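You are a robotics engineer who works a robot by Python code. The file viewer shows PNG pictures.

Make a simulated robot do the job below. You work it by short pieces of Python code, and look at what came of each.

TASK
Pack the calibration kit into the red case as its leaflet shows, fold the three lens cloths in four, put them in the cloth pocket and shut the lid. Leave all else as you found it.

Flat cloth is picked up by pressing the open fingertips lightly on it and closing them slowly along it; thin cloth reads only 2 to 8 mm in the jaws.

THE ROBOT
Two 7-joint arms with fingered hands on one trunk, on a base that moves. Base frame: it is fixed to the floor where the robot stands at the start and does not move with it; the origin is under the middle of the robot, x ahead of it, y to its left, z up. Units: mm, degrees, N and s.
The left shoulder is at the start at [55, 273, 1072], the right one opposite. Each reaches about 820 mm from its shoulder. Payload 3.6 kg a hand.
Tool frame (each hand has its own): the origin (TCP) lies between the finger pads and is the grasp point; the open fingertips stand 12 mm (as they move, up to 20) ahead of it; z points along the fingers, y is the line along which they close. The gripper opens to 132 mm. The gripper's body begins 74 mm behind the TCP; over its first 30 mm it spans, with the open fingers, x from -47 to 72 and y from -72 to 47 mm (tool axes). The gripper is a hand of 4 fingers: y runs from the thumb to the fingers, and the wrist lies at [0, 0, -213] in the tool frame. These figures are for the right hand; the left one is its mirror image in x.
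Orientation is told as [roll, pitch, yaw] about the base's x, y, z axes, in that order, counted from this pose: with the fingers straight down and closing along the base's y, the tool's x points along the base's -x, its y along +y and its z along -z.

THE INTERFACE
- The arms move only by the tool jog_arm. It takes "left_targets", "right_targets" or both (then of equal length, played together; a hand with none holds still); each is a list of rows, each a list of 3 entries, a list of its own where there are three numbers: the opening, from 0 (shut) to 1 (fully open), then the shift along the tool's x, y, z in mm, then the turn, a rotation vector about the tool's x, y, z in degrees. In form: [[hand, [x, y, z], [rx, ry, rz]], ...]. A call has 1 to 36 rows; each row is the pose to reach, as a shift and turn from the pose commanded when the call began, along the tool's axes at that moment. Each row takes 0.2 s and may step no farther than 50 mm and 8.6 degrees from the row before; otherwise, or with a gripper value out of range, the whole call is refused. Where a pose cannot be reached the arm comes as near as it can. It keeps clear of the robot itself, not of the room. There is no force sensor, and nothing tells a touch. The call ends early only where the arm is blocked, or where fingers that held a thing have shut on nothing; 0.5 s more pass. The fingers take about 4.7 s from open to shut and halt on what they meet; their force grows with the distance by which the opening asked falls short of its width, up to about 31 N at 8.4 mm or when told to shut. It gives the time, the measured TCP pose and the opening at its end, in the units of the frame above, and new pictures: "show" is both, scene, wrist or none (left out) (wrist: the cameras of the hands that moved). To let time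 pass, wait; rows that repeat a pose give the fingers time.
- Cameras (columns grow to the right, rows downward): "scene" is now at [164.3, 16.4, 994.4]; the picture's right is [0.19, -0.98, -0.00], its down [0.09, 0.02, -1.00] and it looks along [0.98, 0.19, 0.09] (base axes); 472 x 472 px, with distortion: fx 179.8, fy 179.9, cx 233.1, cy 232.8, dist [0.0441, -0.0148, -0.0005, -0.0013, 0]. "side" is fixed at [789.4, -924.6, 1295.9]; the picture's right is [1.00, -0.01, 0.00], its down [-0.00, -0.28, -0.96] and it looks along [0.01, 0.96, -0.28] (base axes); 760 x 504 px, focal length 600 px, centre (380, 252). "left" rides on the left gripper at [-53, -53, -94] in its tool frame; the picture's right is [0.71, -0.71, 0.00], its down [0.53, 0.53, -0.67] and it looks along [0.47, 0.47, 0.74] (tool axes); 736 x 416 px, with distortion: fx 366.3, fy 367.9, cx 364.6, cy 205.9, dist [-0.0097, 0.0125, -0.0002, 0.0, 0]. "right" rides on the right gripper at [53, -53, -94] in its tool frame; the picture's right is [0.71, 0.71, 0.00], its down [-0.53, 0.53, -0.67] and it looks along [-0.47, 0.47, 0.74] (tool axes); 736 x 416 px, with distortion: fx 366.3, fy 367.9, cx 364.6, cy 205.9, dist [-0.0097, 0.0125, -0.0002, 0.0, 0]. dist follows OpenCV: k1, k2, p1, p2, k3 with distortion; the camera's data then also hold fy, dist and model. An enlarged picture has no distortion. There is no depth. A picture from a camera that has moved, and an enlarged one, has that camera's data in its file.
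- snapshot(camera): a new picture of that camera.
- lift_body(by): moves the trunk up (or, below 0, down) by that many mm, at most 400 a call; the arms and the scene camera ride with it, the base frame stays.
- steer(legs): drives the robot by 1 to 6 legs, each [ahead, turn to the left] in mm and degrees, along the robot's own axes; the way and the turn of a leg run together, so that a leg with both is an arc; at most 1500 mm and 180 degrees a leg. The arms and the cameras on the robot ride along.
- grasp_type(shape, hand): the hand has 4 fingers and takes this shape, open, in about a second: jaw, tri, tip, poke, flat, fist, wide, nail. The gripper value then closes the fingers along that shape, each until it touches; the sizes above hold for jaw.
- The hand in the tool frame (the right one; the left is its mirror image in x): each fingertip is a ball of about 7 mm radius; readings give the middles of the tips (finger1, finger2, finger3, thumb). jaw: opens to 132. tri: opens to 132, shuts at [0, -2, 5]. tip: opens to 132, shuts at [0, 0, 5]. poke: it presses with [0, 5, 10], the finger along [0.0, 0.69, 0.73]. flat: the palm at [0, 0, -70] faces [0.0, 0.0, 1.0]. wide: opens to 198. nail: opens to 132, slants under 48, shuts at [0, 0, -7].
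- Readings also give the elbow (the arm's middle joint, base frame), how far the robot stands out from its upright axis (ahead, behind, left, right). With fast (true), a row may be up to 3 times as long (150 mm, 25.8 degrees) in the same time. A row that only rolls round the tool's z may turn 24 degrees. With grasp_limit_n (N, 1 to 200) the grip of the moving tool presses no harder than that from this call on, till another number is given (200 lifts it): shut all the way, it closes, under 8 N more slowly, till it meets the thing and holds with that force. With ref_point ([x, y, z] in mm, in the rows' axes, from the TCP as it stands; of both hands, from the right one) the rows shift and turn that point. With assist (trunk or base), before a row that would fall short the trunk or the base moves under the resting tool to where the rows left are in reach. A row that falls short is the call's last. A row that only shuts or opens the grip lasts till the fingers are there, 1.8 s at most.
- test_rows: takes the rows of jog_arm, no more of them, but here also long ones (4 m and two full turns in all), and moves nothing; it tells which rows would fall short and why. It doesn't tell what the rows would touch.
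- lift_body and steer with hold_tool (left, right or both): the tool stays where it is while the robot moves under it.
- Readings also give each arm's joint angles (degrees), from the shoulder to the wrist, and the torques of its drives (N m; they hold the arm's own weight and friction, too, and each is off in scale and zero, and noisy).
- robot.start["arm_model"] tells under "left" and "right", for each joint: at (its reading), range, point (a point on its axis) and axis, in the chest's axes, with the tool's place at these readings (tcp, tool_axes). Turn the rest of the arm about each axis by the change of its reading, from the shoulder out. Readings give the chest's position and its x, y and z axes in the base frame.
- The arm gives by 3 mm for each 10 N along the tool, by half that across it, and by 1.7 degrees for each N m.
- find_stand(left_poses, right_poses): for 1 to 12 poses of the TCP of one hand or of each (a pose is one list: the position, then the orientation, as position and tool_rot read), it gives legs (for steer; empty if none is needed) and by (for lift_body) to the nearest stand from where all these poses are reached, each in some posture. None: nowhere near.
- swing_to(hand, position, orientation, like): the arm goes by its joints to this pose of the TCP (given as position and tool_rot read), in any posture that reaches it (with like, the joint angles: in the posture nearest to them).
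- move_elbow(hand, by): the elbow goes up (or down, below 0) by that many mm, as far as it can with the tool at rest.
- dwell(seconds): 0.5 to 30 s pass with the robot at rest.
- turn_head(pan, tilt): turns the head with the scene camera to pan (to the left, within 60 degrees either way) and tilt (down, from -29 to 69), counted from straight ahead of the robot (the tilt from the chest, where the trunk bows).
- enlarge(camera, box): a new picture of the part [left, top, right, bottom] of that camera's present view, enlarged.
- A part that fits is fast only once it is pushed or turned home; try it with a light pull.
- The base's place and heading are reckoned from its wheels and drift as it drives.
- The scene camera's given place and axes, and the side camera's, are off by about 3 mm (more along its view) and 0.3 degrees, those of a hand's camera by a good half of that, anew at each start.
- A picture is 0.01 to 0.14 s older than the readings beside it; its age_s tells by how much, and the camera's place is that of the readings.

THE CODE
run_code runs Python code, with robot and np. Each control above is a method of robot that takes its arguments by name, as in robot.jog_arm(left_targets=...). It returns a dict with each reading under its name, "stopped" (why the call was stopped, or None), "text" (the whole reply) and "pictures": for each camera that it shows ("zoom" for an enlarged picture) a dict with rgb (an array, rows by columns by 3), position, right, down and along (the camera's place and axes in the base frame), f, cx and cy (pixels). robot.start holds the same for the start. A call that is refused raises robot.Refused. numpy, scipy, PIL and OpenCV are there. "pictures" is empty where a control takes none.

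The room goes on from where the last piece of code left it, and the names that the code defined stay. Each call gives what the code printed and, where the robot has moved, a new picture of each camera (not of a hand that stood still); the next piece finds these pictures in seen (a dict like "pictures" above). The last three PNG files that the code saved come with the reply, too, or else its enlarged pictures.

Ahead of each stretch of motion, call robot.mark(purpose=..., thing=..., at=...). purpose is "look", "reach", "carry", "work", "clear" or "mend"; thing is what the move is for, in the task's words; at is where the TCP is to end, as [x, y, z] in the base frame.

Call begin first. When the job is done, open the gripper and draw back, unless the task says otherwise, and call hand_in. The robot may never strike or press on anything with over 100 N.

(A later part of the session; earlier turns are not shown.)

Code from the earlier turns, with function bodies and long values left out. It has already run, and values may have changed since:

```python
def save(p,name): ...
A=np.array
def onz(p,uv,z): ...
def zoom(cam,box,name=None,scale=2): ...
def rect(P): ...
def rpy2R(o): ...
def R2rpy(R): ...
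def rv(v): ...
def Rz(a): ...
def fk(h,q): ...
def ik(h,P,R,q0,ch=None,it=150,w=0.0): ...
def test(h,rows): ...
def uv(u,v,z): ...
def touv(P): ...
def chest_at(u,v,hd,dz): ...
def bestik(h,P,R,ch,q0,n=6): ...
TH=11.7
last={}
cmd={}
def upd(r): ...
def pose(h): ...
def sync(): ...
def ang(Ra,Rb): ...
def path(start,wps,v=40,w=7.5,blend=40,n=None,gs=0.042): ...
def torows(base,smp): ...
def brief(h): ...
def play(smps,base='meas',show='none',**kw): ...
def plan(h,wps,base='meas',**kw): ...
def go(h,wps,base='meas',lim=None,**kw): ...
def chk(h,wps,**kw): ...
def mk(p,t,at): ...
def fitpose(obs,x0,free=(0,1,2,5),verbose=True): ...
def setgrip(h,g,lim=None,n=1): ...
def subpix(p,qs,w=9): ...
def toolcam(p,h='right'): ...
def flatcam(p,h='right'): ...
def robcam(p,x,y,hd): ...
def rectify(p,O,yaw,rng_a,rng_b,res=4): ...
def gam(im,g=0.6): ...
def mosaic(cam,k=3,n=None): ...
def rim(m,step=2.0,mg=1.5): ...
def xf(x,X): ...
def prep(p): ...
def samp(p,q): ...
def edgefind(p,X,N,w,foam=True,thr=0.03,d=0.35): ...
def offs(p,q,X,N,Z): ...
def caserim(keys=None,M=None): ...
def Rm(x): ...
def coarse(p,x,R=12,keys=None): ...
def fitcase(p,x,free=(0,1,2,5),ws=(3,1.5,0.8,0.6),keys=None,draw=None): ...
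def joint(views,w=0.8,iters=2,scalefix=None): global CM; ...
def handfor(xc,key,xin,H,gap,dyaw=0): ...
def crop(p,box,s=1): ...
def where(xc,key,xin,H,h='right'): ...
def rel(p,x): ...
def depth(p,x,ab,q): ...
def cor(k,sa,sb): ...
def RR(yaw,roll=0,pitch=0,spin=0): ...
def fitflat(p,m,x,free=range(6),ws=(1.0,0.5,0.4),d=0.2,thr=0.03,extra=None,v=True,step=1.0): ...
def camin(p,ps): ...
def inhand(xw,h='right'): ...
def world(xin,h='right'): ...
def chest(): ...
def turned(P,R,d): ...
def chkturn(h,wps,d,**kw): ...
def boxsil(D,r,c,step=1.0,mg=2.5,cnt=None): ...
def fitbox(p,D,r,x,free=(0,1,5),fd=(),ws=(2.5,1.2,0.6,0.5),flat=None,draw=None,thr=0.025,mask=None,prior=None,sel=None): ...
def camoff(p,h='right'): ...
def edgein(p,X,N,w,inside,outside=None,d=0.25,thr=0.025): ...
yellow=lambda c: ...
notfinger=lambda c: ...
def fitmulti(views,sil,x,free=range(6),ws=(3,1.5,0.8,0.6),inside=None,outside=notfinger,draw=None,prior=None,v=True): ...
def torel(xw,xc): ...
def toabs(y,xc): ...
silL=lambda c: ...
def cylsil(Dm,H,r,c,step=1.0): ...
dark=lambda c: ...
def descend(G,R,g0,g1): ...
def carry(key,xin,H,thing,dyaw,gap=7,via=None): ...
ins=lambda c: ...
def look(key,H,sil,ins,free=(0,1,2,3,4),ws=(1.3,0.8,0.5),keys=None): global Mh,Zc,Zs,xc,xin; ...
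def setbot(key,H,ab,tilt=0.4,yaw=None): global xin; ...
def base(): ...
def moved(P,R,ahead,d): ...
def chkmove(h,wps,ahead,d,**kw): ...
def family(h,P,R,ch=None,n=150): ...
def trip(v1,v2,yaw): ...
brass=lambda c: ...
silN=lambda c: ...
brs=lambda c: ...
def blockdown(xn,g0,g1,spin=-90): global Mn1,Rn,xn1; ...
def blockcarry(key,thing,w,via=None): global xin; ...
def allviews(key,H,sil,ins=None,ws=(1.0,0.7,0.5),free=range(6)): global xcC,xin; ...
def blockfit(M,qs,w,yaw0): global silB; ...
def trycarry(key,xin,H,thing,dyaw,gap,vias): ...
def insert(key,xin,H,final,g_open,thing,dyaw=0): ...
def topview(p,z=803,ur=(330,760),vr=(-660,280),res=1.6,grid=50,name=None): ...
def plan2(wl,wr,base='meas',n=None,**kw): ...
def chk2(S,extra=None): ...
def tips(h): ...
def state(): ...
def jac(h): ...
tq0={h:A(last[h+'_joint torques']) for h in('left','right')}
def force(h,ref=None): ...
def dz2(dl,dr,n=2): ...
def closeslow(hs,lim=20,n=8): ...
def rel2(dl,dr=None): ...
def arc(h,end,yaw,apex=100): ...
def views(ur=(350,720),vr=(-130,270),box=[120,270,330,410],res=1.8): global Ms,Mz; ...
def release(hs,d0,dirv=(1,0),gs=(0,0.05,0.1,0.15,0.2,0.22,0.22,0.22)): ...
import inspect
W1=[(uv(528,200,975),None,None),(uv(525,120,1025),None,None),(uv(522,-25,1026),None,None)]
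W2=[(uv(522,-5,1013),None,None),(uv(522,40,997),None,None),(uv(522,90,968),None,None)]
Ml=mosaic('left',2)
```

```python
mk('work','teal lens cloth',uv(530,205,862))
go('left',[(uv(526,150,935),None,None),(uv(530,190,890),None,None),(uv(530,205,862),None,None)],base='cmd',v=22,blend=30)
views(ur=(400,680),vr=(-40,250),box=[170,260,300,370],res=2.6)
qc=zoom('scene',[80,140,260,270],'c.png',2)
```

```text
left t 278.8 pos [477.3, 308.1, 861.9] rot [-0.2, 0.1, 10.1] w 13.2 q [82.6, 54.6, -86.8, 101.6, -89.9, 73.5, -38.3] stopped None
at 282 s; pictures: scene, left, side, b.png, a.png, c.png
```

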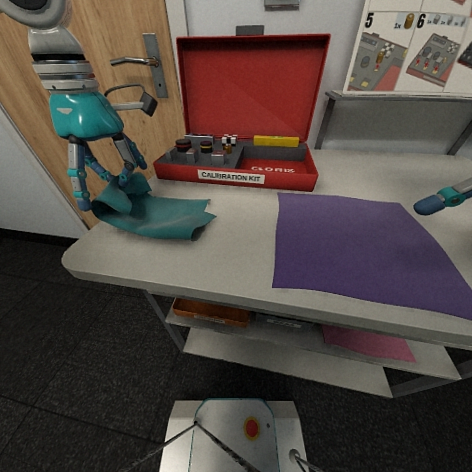

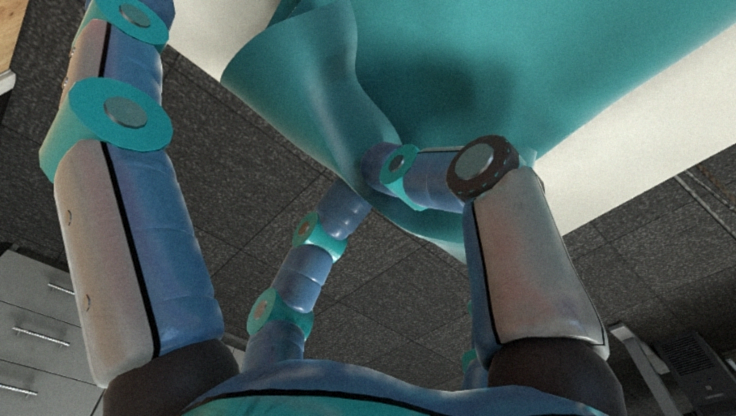

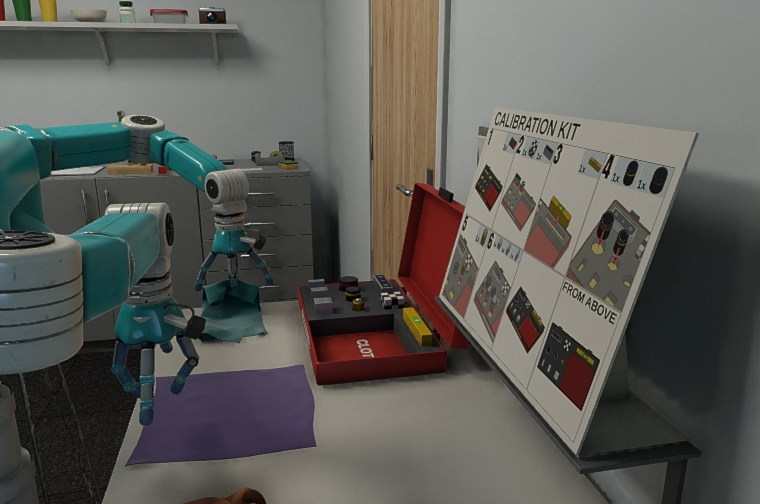

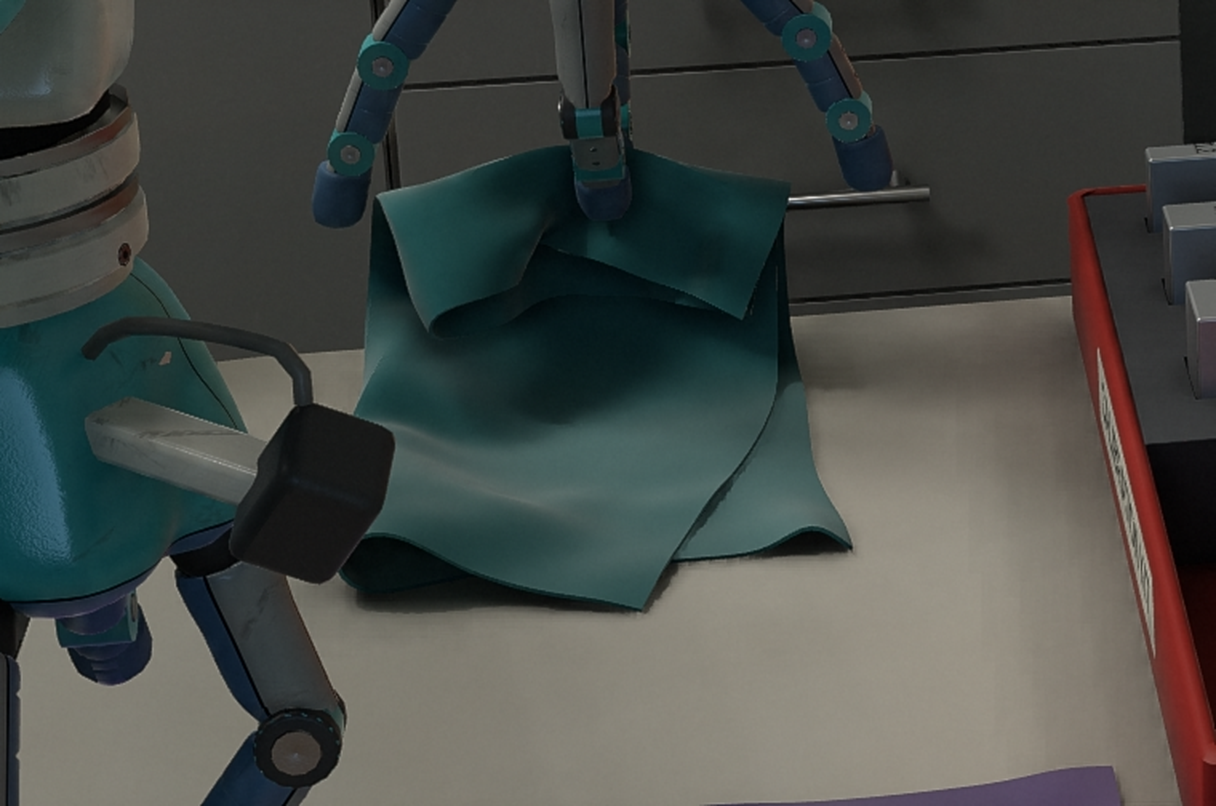

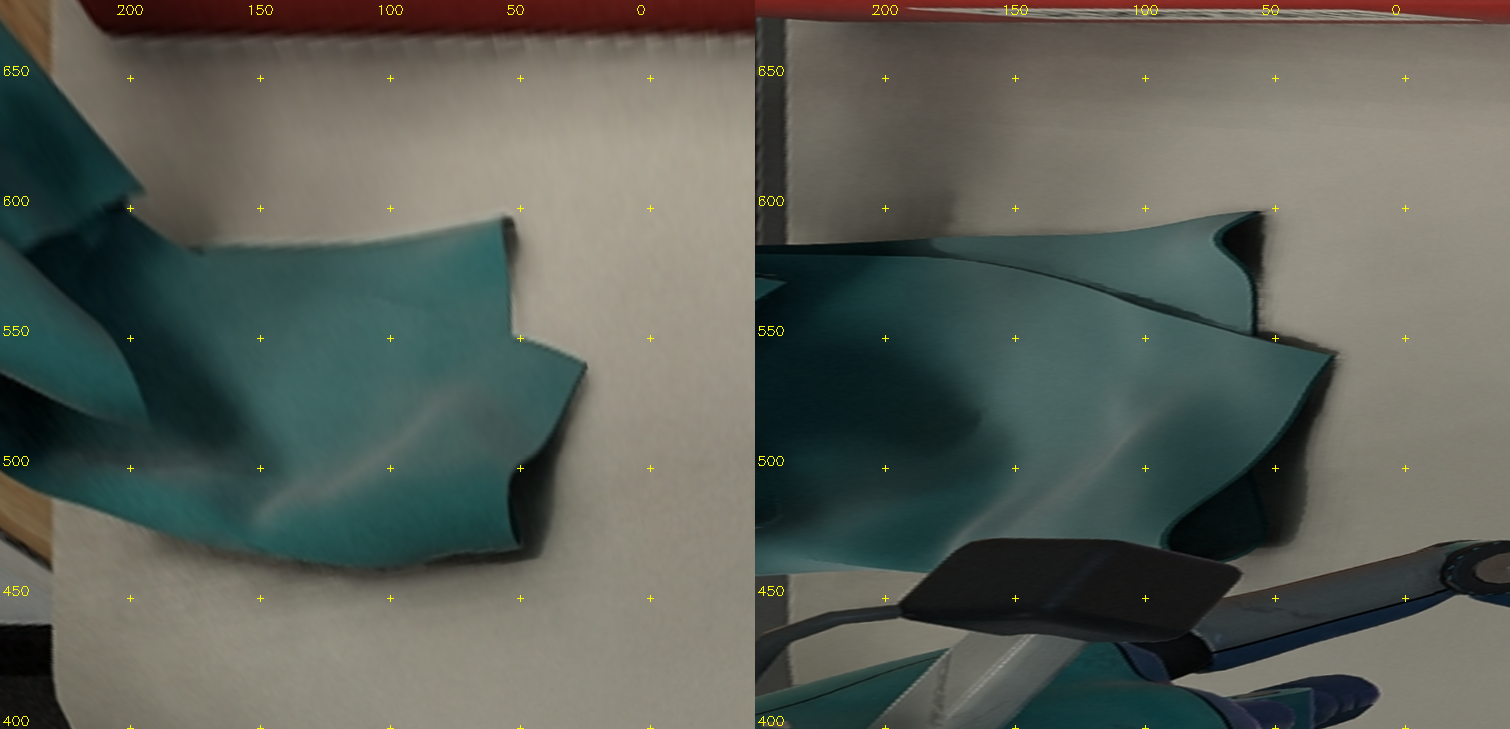

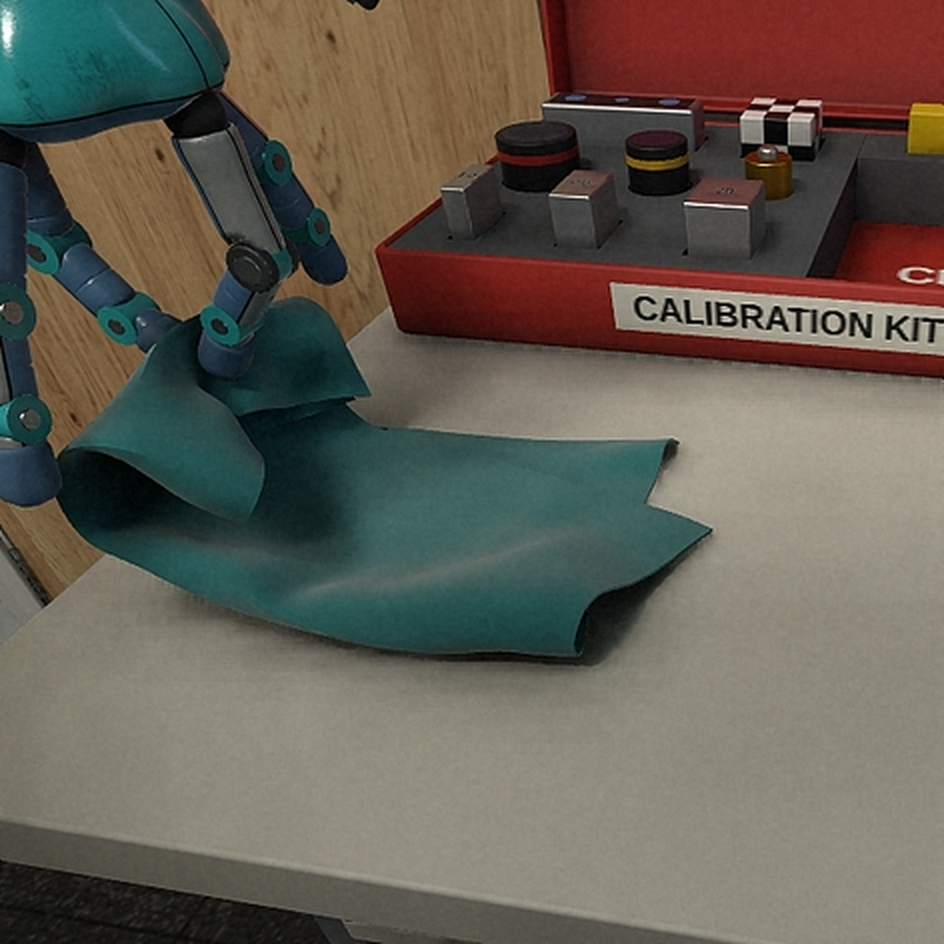

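```python
Rr=RR(101.7,roll=2.0)
W=[(uv(480,-120,880),None,None),(uv(514,34,838),Rr,None)]
if chk('right',W+[(uv(516,36,810),None,None),(uv(565,38,810),None,None),(uv(560,20,850),None,None)]):
    mk('mend','teal lens cloth',uv(516,36,811))
    go('right',W,v=35,blend=60)
    Mr=mosaic('right',2); save(Mr,'c.png')
    topview(Mr,z=802,ur=(440,640),vr=(-30,130),res=4,grid=20,name='a.png'); state(); print(touv(tips('right')[3]))
```

```text
14 every row is in reach
right t 288.2 pos [498.0, 137.6, 838.6] rot [1.8, 0.1, 101.6] w 28.8 q [77.3, 10.6, -70.8, 77.8, 75.4, -89.7, -89.7] stopped None
left uv [530.  204.6 862.2] cmd z 862.0 w 13.2 [[-74.8, 0.4, 4.0], [-0.2, 5.2, 1.2], [76.3, -0.5, 4.0], [-0.2, -7.5, 3.5]] [14.07, 4.58, 5.99, -0.26, 0.03, -0.06, -0.02]
right uv [515.6  33.8 838.6] cmd z 838.0 w 28.8 [[91.9, 0.1, -6.8], [-0.1, 21.4, 5.4], [-95.8, 0.4, -9.6], [0.3, -20.4, 5.2]] [12.6, 3.94, 5.23, 1.94, -0.19, -0.06, -0.02]
[535.78  33.41 832.76]
at 289 s; pictures: scene, right, side, c.png, a.png
```

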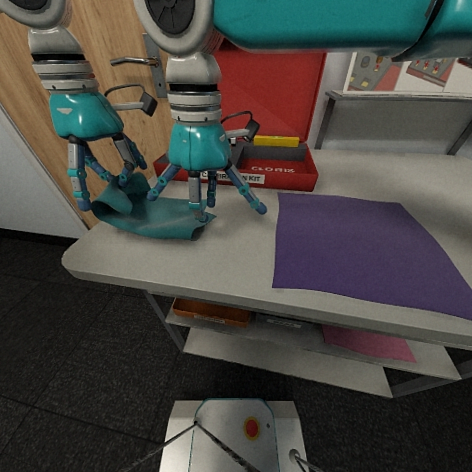

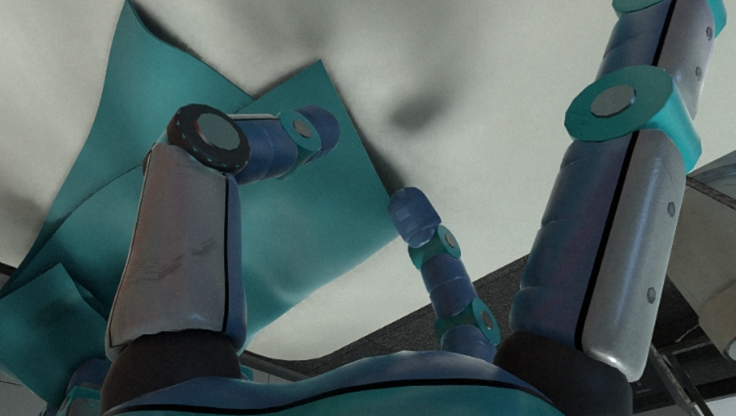

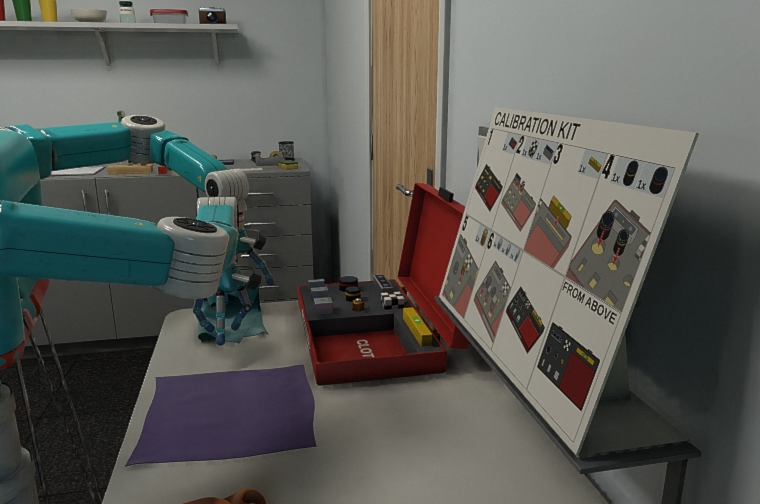

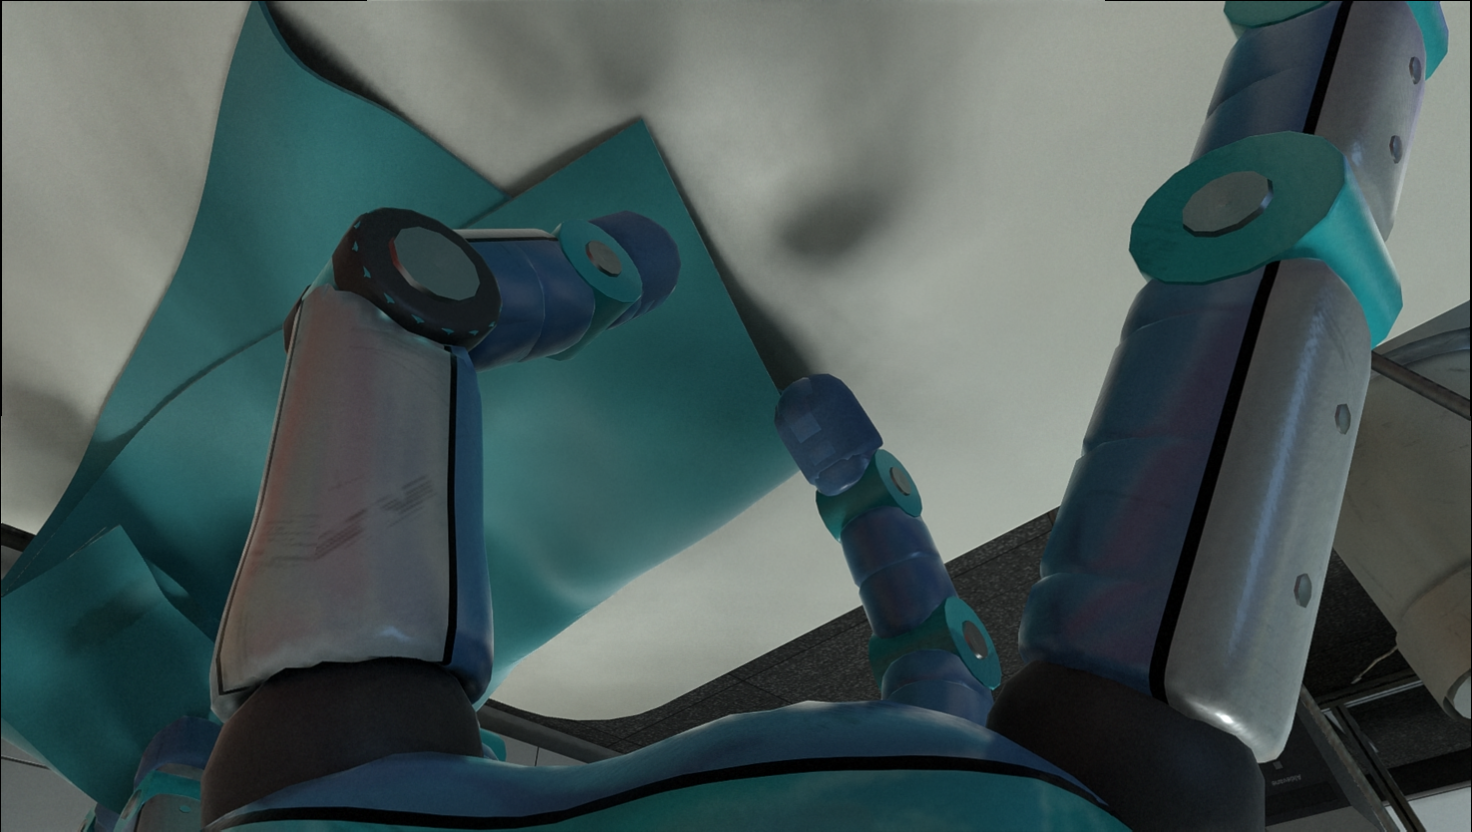

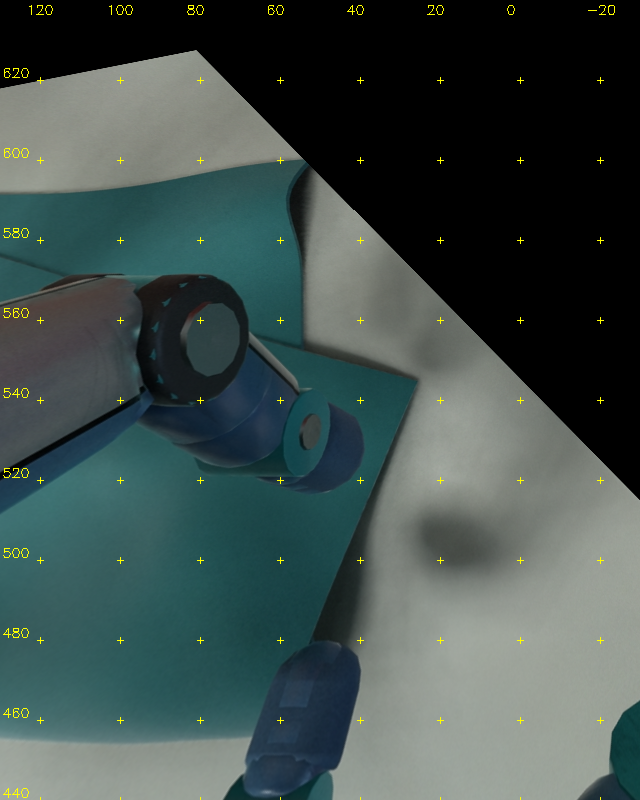

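```python
tq0['right']=A(last['right_joint torques'])
go('right',[(uv(517,37.5,820),Rr,None),(uv(517,38,810.5),None,None)],base='cmd',v=12,blend=0); F=force('right'); print(F, touv(tips('right')[3]))
if F[2]>1.5:
    mk('mend','teal lens cloth',uv(560,44,811))
    go('right',[(uv(560,44,810.5),None,None)],base='cmd',v=9); print(force('right'))
Mr=mosaic('right',2); save(Mr,'c.png')
topview(Mr,z=802,ur=(440,640),vr=(-30,130),res=4,grid=20,name='a.png'); state(); print(touv(tips('right')[3]))
qc=zoom('scene',[80,140,260,270],'b.png',2)
```

```text
right t 293.6 pos [501.1, 142.2, 813.0] rot [1.6, 0.0, 101.5] w 29.4 q [75.5, 8.8, -72.3, 74.2, 73.5, -87.2, -91.6] stopped None
[ 2.55 -0.9   4.68] [539.69  37.86 807.93]
right t 295.4 pos [540.1, 156.3, 813.1] rot [1.6, -0.1, 101.7] w 29.1 q [77.5, 6.2, -71.1, 61.9, 74.6, -85.8, -100.9] stopped None
[-0.92 -0.56  4.06]
left uv [530.  204.7 862.1] cmd z 862.0 w 12.9 [[-74.8, 0.4, 4.0], [0.0, 5.2, -0.3], [76.3, -0.5, 4.0], [-0.2, -7.5, 3.5]] [13.85, 4.02, 5.93, -0.12, 0.02, -0.01, 0.01]
right uv [560.6  43.5 813.1] cmd z 810.5 w 29.1 [[91.9, 0.1, -6.8], [-0.1, 21.4, 5.4], [-95.8, 0.4, -9.6], [0.4, -21.5, 4.8]] [11.77, 3.8, 3.42, 1.12, -0.3, -0.04, -0.06]
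[581.93  43.14 807.7 ]
at 298 s; pictures: scene, right, side, c.png, a.png, b.png
```

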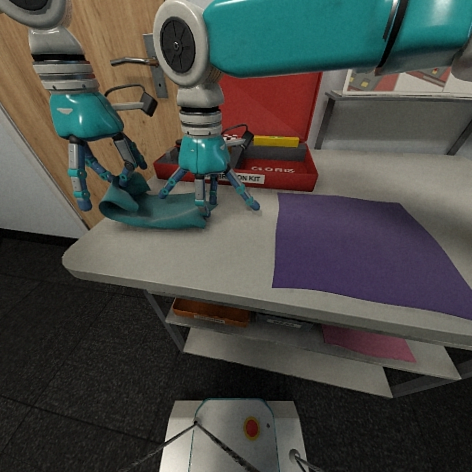

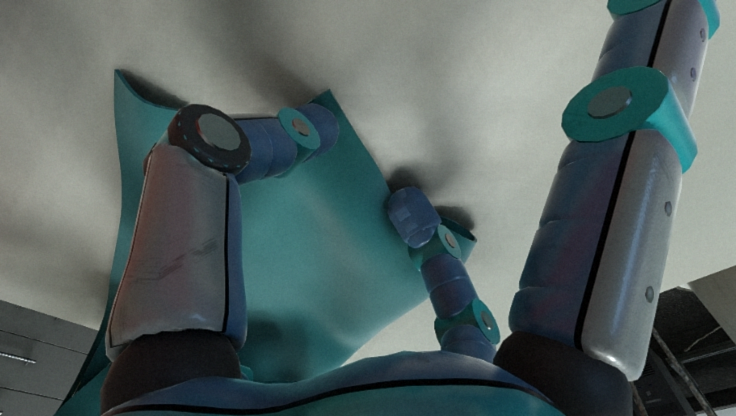

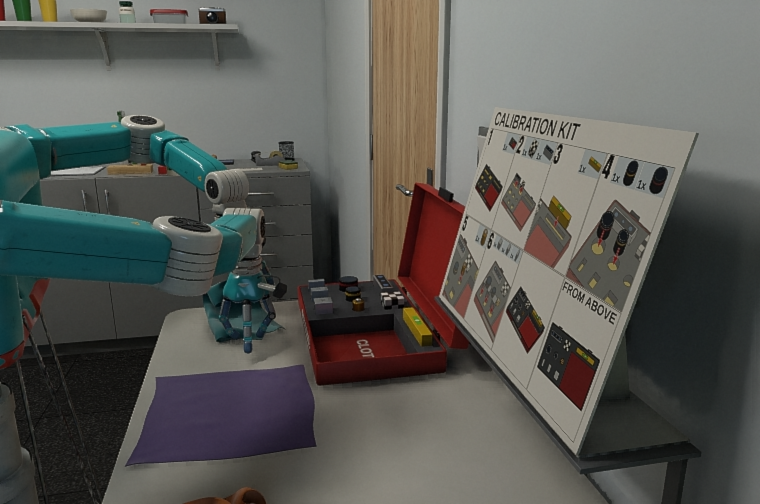

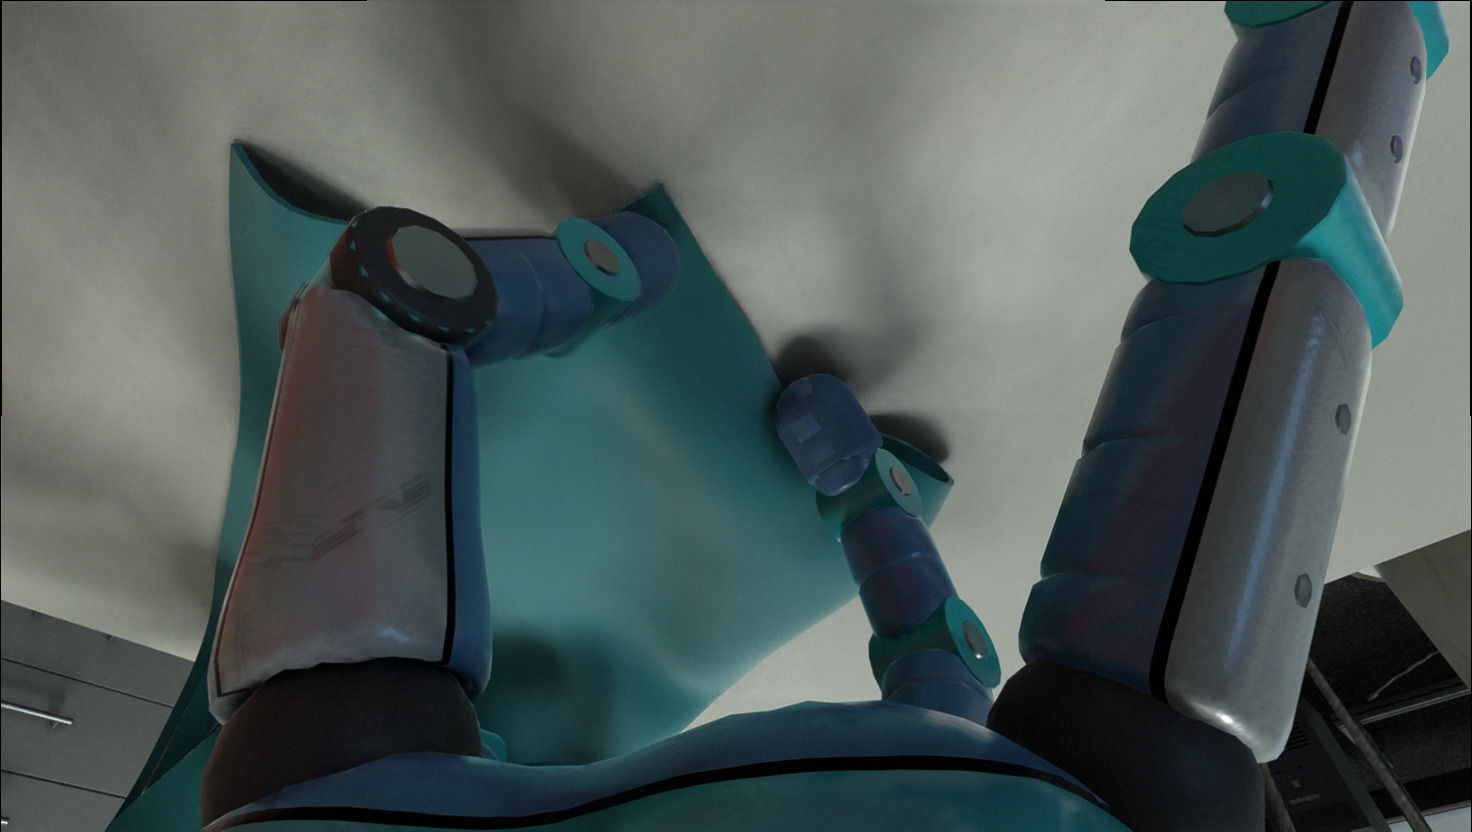

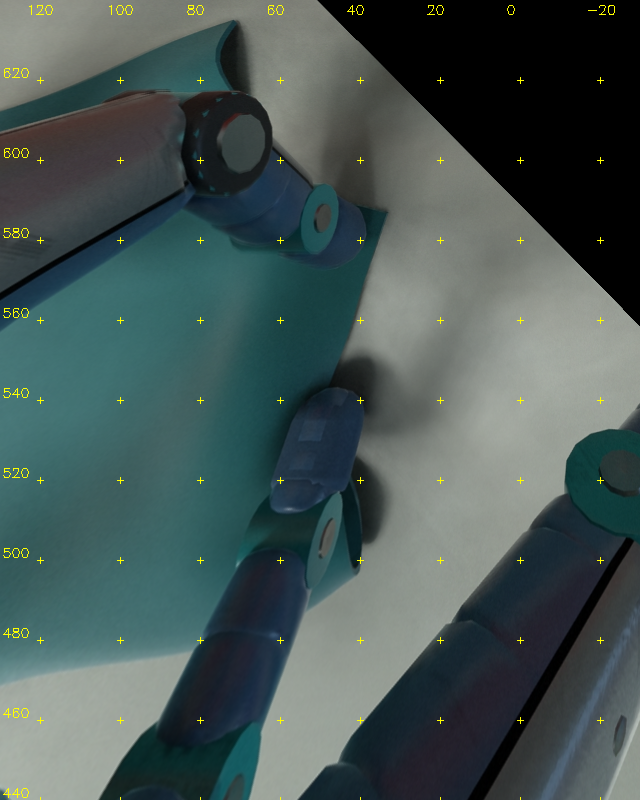

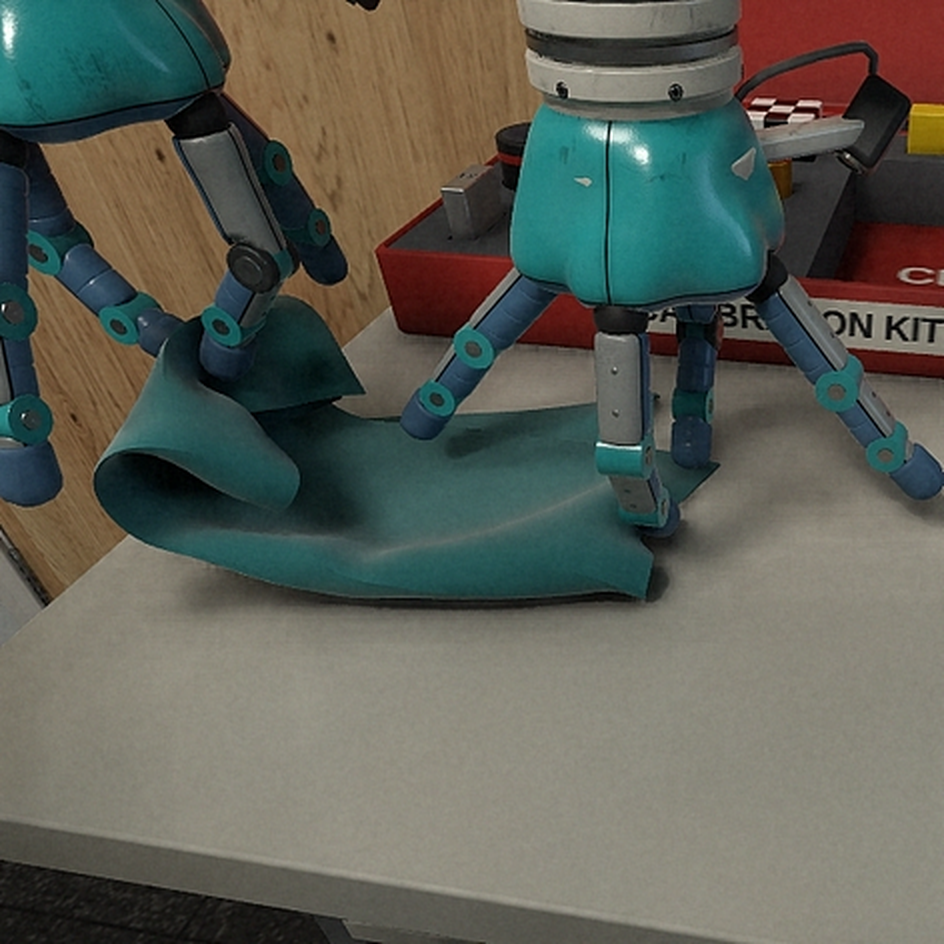

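```python
def tcp_for(tipP,R,tl): return A(tipP)-R@A(tl,float)
Pth=cmd['right'][0]+cmd['right'][1]@A([0,-21.3,5])
S=[]
for yaw,roll in [(98,6),(92,9),(85,9),(79,6),(76.7,2),(76.7,-0.3)]:
    R=RR(yaw,roll); S.append((tcp_for(Pth,R,[0,-21.3,5]),R,0.22))
R=S[-1][1]; Pf=S[-1][0]+R@A([0,21.3,5])
R=RR(76.7,0.6)
for g in (0.195,0.17,0.145,0.12,0.1,0.1):
    y=max(7,7+(g-0.11)*132) if False else max(7.0,7+g*66-0.2)
    S.append((tcp_for(Pf,R,[0,y,5])+[0,0,-0.5],R,g))
print([touv(s[0]).round(1) for s in S])
Rc=RR(104,-12,-10)
chk2({'right':S},{'right':[(uv(560,62,845),R,0),(uv(604,78,845),Rc,0),(uv(604,78,828),Rc,0)]})
print(last['right_joint angles'], [ (j['range']) for j in robot.start['arm_model']['right']['joints']] if 'joints' in robot.start['arm_model']['right'] else robot.start['arm_model']['right'].keys())
```

```text
[array([560.5,  45.3, 812. ]), array([561.1,  47.4, 813. ]), array([561.7,  49.8, 813. ]), array([562.1,  52. , 812. ]), array([562. ,  52.9, 810.5]), array([561.8,  53. , 809.6]), array([560.4,  53.7, 808.8]), array([558.9,  54.4, 808.8]), array([557.4,  55.1, 808.9]), array([555.9,  55.8, 808.9]), array([554.7,  56.3, 808.9]), array([554.7,  56.3, 808.9])]
['every row is in reach']
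[77.5, 6.2, -71.1, 61.9, 74.6, -85.8, -100.9] dict_keys(['at', 'range', 'point', 'axis', 'slides', 'tcp', 'tool_axes'])
at 298 s; pictures: scene, side
```

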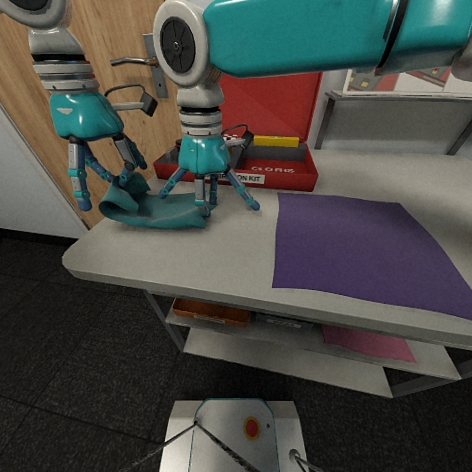

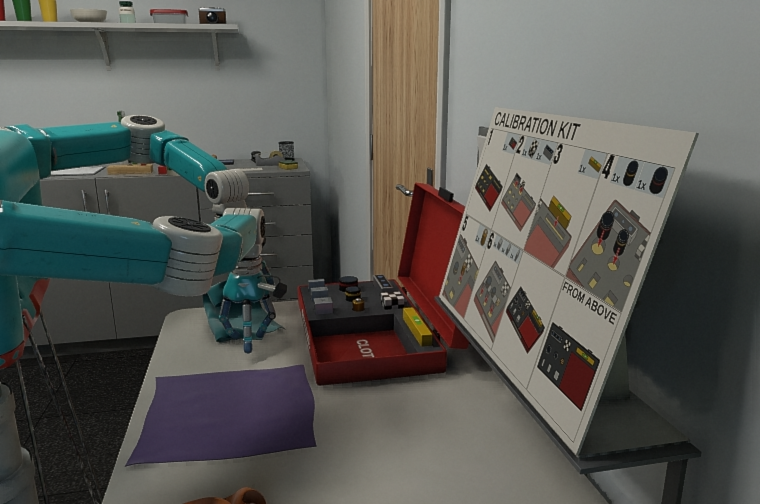

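```python
S=S[:6]
for g,y in ((0.2,19.5),(0.18,17.5),(0.16,14.5),(0.14,11),(0.12,8),(0.1,7),(0.1,7)):
    S.append((tcp_for(Pf,R,[0,y,5])+[0,0,-0.3],R,g))
Pe=S[-1][0]
S+=[(Pe+[0,0,1],R,0.0),(Pe+[0,0,8],R,0.0),(Pe+Rz(TH)@A([3,1,22]),R,0.0)]
mk('mend','teal lens cloth',uv(604,78,828))
play({'right':S},'cmd',grasp_limit_n=20); state()
Mr=mosaic('right',2); save(Mr,'c.png')
qs=zoom('side',[190,280,310,370],'a.png',1.4)
qc=zoom('scene',[80,140,260,270],'b.png',2)
```

```text
right t 301.2 pos [529.9, 170.5, 831.3] rot [0.5, 0.1, 76.7] w 11.5 q [79.5, 4.5, -69.9, 62.1, 74.1, -87.5, -73.8] stopped None
left uv [530.7 204.5 862. ] cmd z 862.0 w 12.9 [[-74.8, 0.4, 4.0], [0.0, 5.2, -0.3], [76.3, -0.5, 4.0], [-0.2, -7.5, 3.5]] [13.88, 4.65, 6.07, -0.23, -0.01, -0.02, -0.01]
right uv [553.5  59.5 831.3] cmd z 831.2 w 11.5 [[75.7, -0.2, 3.2], [0.1, 5.3, 1.0], [-76.5, 0.4, 4.2], [0.2, -8.2, 2.6]] [14.32, 2.88, 4.9, 1.76, -0.07, -0.24, -0.03]
at 304 s; pictures: scene, right, side, c.png, a.png, b.png
```

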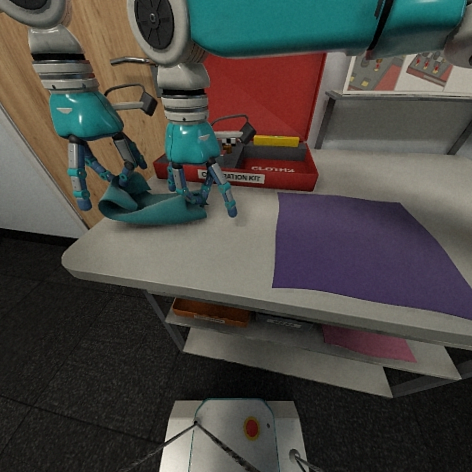

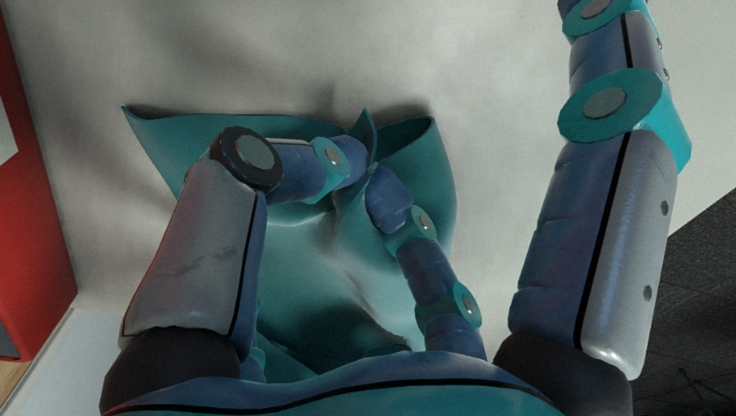

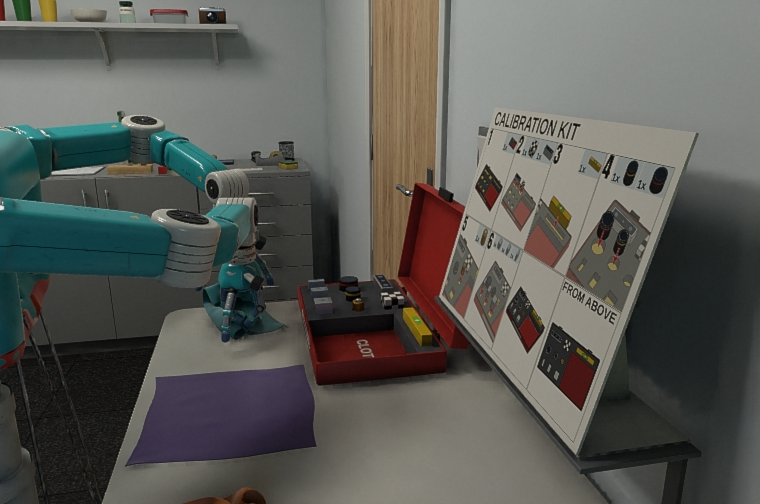

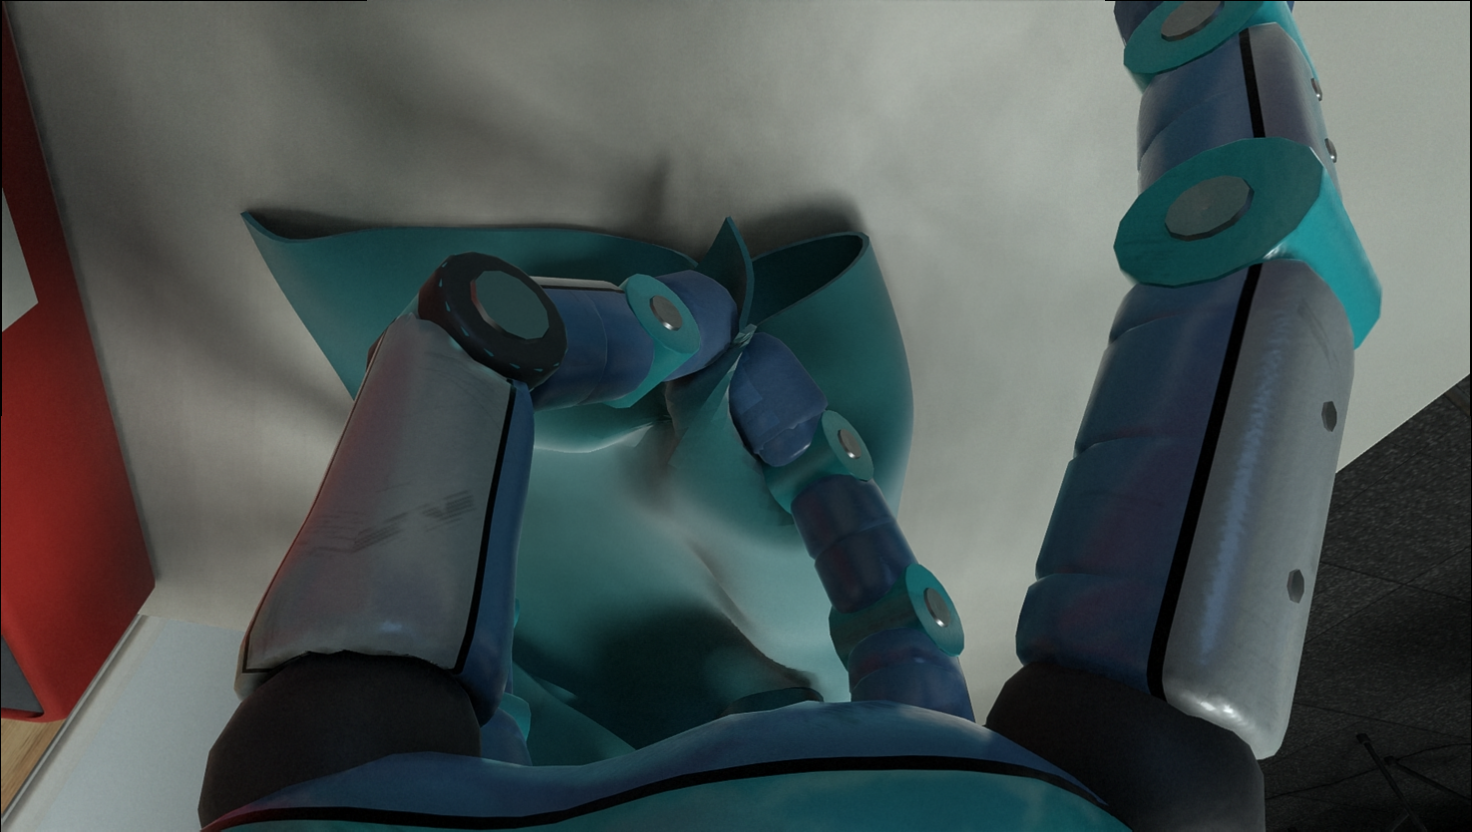

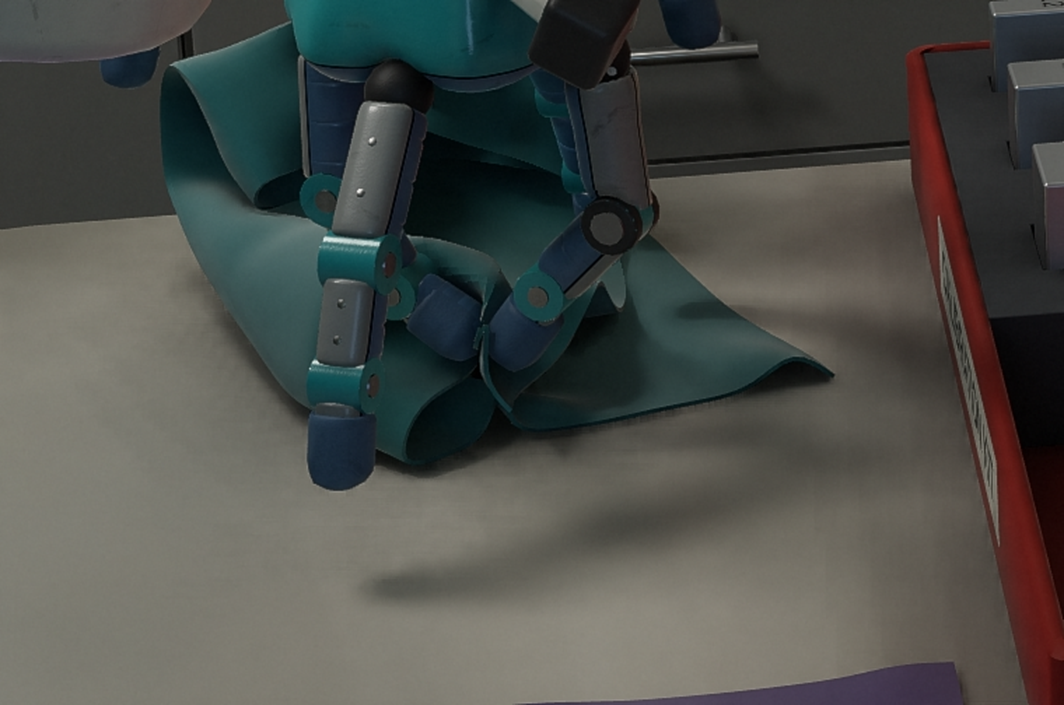

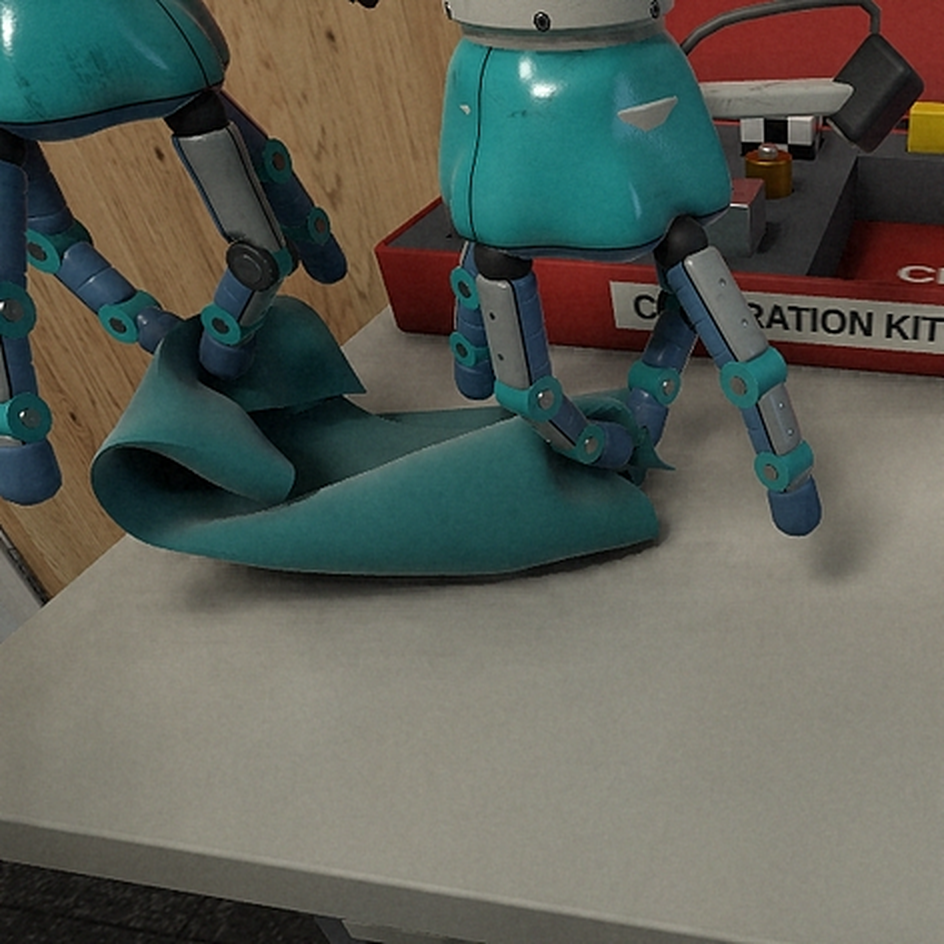

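```python
print(touv(onz(Mr,(243,212),802)).round(1),touv(onz(Mr,(600,230),802)).round(1),touv(onz(Mr,(355,398),802)).round(1))
Rc=RR(104,-12,-10)
W=[(uv(570,66,852),RR(88,-5,-4),None),(uv(598,74,842),Rc,None),(uv(602,75,830),None,None)]
if chk('right',W+[(uv(620,72,850),RR(104,-16,-12),None)]):
    go('right',W,base='cmd',v=16,blend=20)
Mr=mosaic('right',2); save(Mr,'c.png')
qs=zoom('side',[190,280,310,370],'a.png',1.4)
qc=zoom('scene',[80,140,260,270],'b.png',2)
```

```text
Traceback (most recent call last):
  File "code119", line 1, in <module>
    print(touv(onz(Mr,(243,212),802)).round(1),touv(onz(Mr,(600,230),802)).round(1),touv(onz(Mr,(355,398),802)).round(1))
               ~~~^^^^^^^^^^^^^^^^^^
  File "code5", line 16, in onz
    o,v=ray(p,uv); return o+v*(z-o[2])/v[2]
        ~~~^^^^^^
  File "code5", line 14, in ray
    v=Rc(p)@A([n[0],n[1],1]); return A(p['position'],float),v/np.linalg.norm(v)
      ~~^^^
TypeError: 'numpy.ndarray' object is not callable
at 304 s; pictures: none, as the robot has not moved
```

```python
Rk=RR(104,-12,-10)
def Rc(p): return np.stack([A(p['right'],float),A(p['down'],float),A(p['along'],float)],1)
print(touv(onz(Mr,(243,212),802)).round(1),touv(onz(Mr,(600,230),802)).round(1),touv(onz(Mr,(355,398),802)).round(1))
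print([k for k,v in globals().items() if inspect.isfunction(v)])
c0=touv(onz(Mr,(243,212),802))
W=[(uv(570,66,852),RR(88,-5,-4),None),(uv(598,74,842),Rk,None),(uv(602,75,830),None,None)]
if np.linalg.norm(c0[:2]-[634,72])<12 and chk('right',W+[(uv(620,72,850),RR(104,-16,-12),None)]):
    go('right',W,base='cmd',v=16,blend=20)
    Mr=mosaic('right',2); save(Mr,'c.png')
    qs=zoom('side',[190,280,310,370],'a.png',1.4)
    qc=zoom('scene',[80,140,260,270],'b.png',2)
```

```text
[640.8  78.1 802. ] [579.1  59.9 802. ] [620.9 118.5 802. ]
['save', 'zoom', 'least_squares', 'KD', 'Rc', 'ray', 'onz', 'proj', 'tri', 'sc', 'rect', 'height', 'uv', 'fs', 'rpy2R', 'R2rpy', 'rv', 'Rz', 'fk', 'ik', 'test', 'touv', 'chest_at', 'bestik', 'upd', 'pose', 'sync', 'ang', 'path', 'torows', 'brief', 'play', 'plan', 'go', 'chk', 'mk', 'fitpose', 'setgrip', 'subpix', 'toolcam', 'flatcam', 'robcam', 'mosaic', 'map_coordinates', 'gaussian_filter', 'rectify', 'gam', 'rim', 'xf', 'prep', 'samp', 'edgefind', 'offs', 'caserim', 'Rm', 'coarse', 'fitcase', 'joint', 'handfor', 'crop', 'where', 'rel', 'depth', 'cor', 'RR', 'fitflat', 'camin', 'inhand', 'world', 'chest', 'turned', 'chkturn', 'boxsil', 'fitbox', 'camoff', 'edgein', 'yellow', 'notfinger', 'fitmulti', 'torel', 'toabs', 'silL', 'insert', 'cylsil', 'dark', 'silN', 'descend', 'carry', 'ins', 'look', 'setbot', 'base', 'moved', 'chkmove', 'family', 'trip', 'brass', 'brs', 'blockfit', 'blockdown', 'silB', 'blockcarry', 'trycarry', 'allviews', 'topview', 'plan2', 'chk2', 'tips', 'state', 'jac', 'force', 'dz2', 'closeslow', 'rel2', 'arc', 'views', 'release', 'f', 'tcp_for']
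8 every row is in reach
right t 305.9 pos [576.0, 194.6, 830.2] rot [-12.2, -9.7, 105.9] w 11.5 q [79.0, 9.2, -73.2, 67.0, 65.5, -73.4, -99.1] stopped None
at 306 s; pictures: scene, right, side, c.png, a.png, b.png
```

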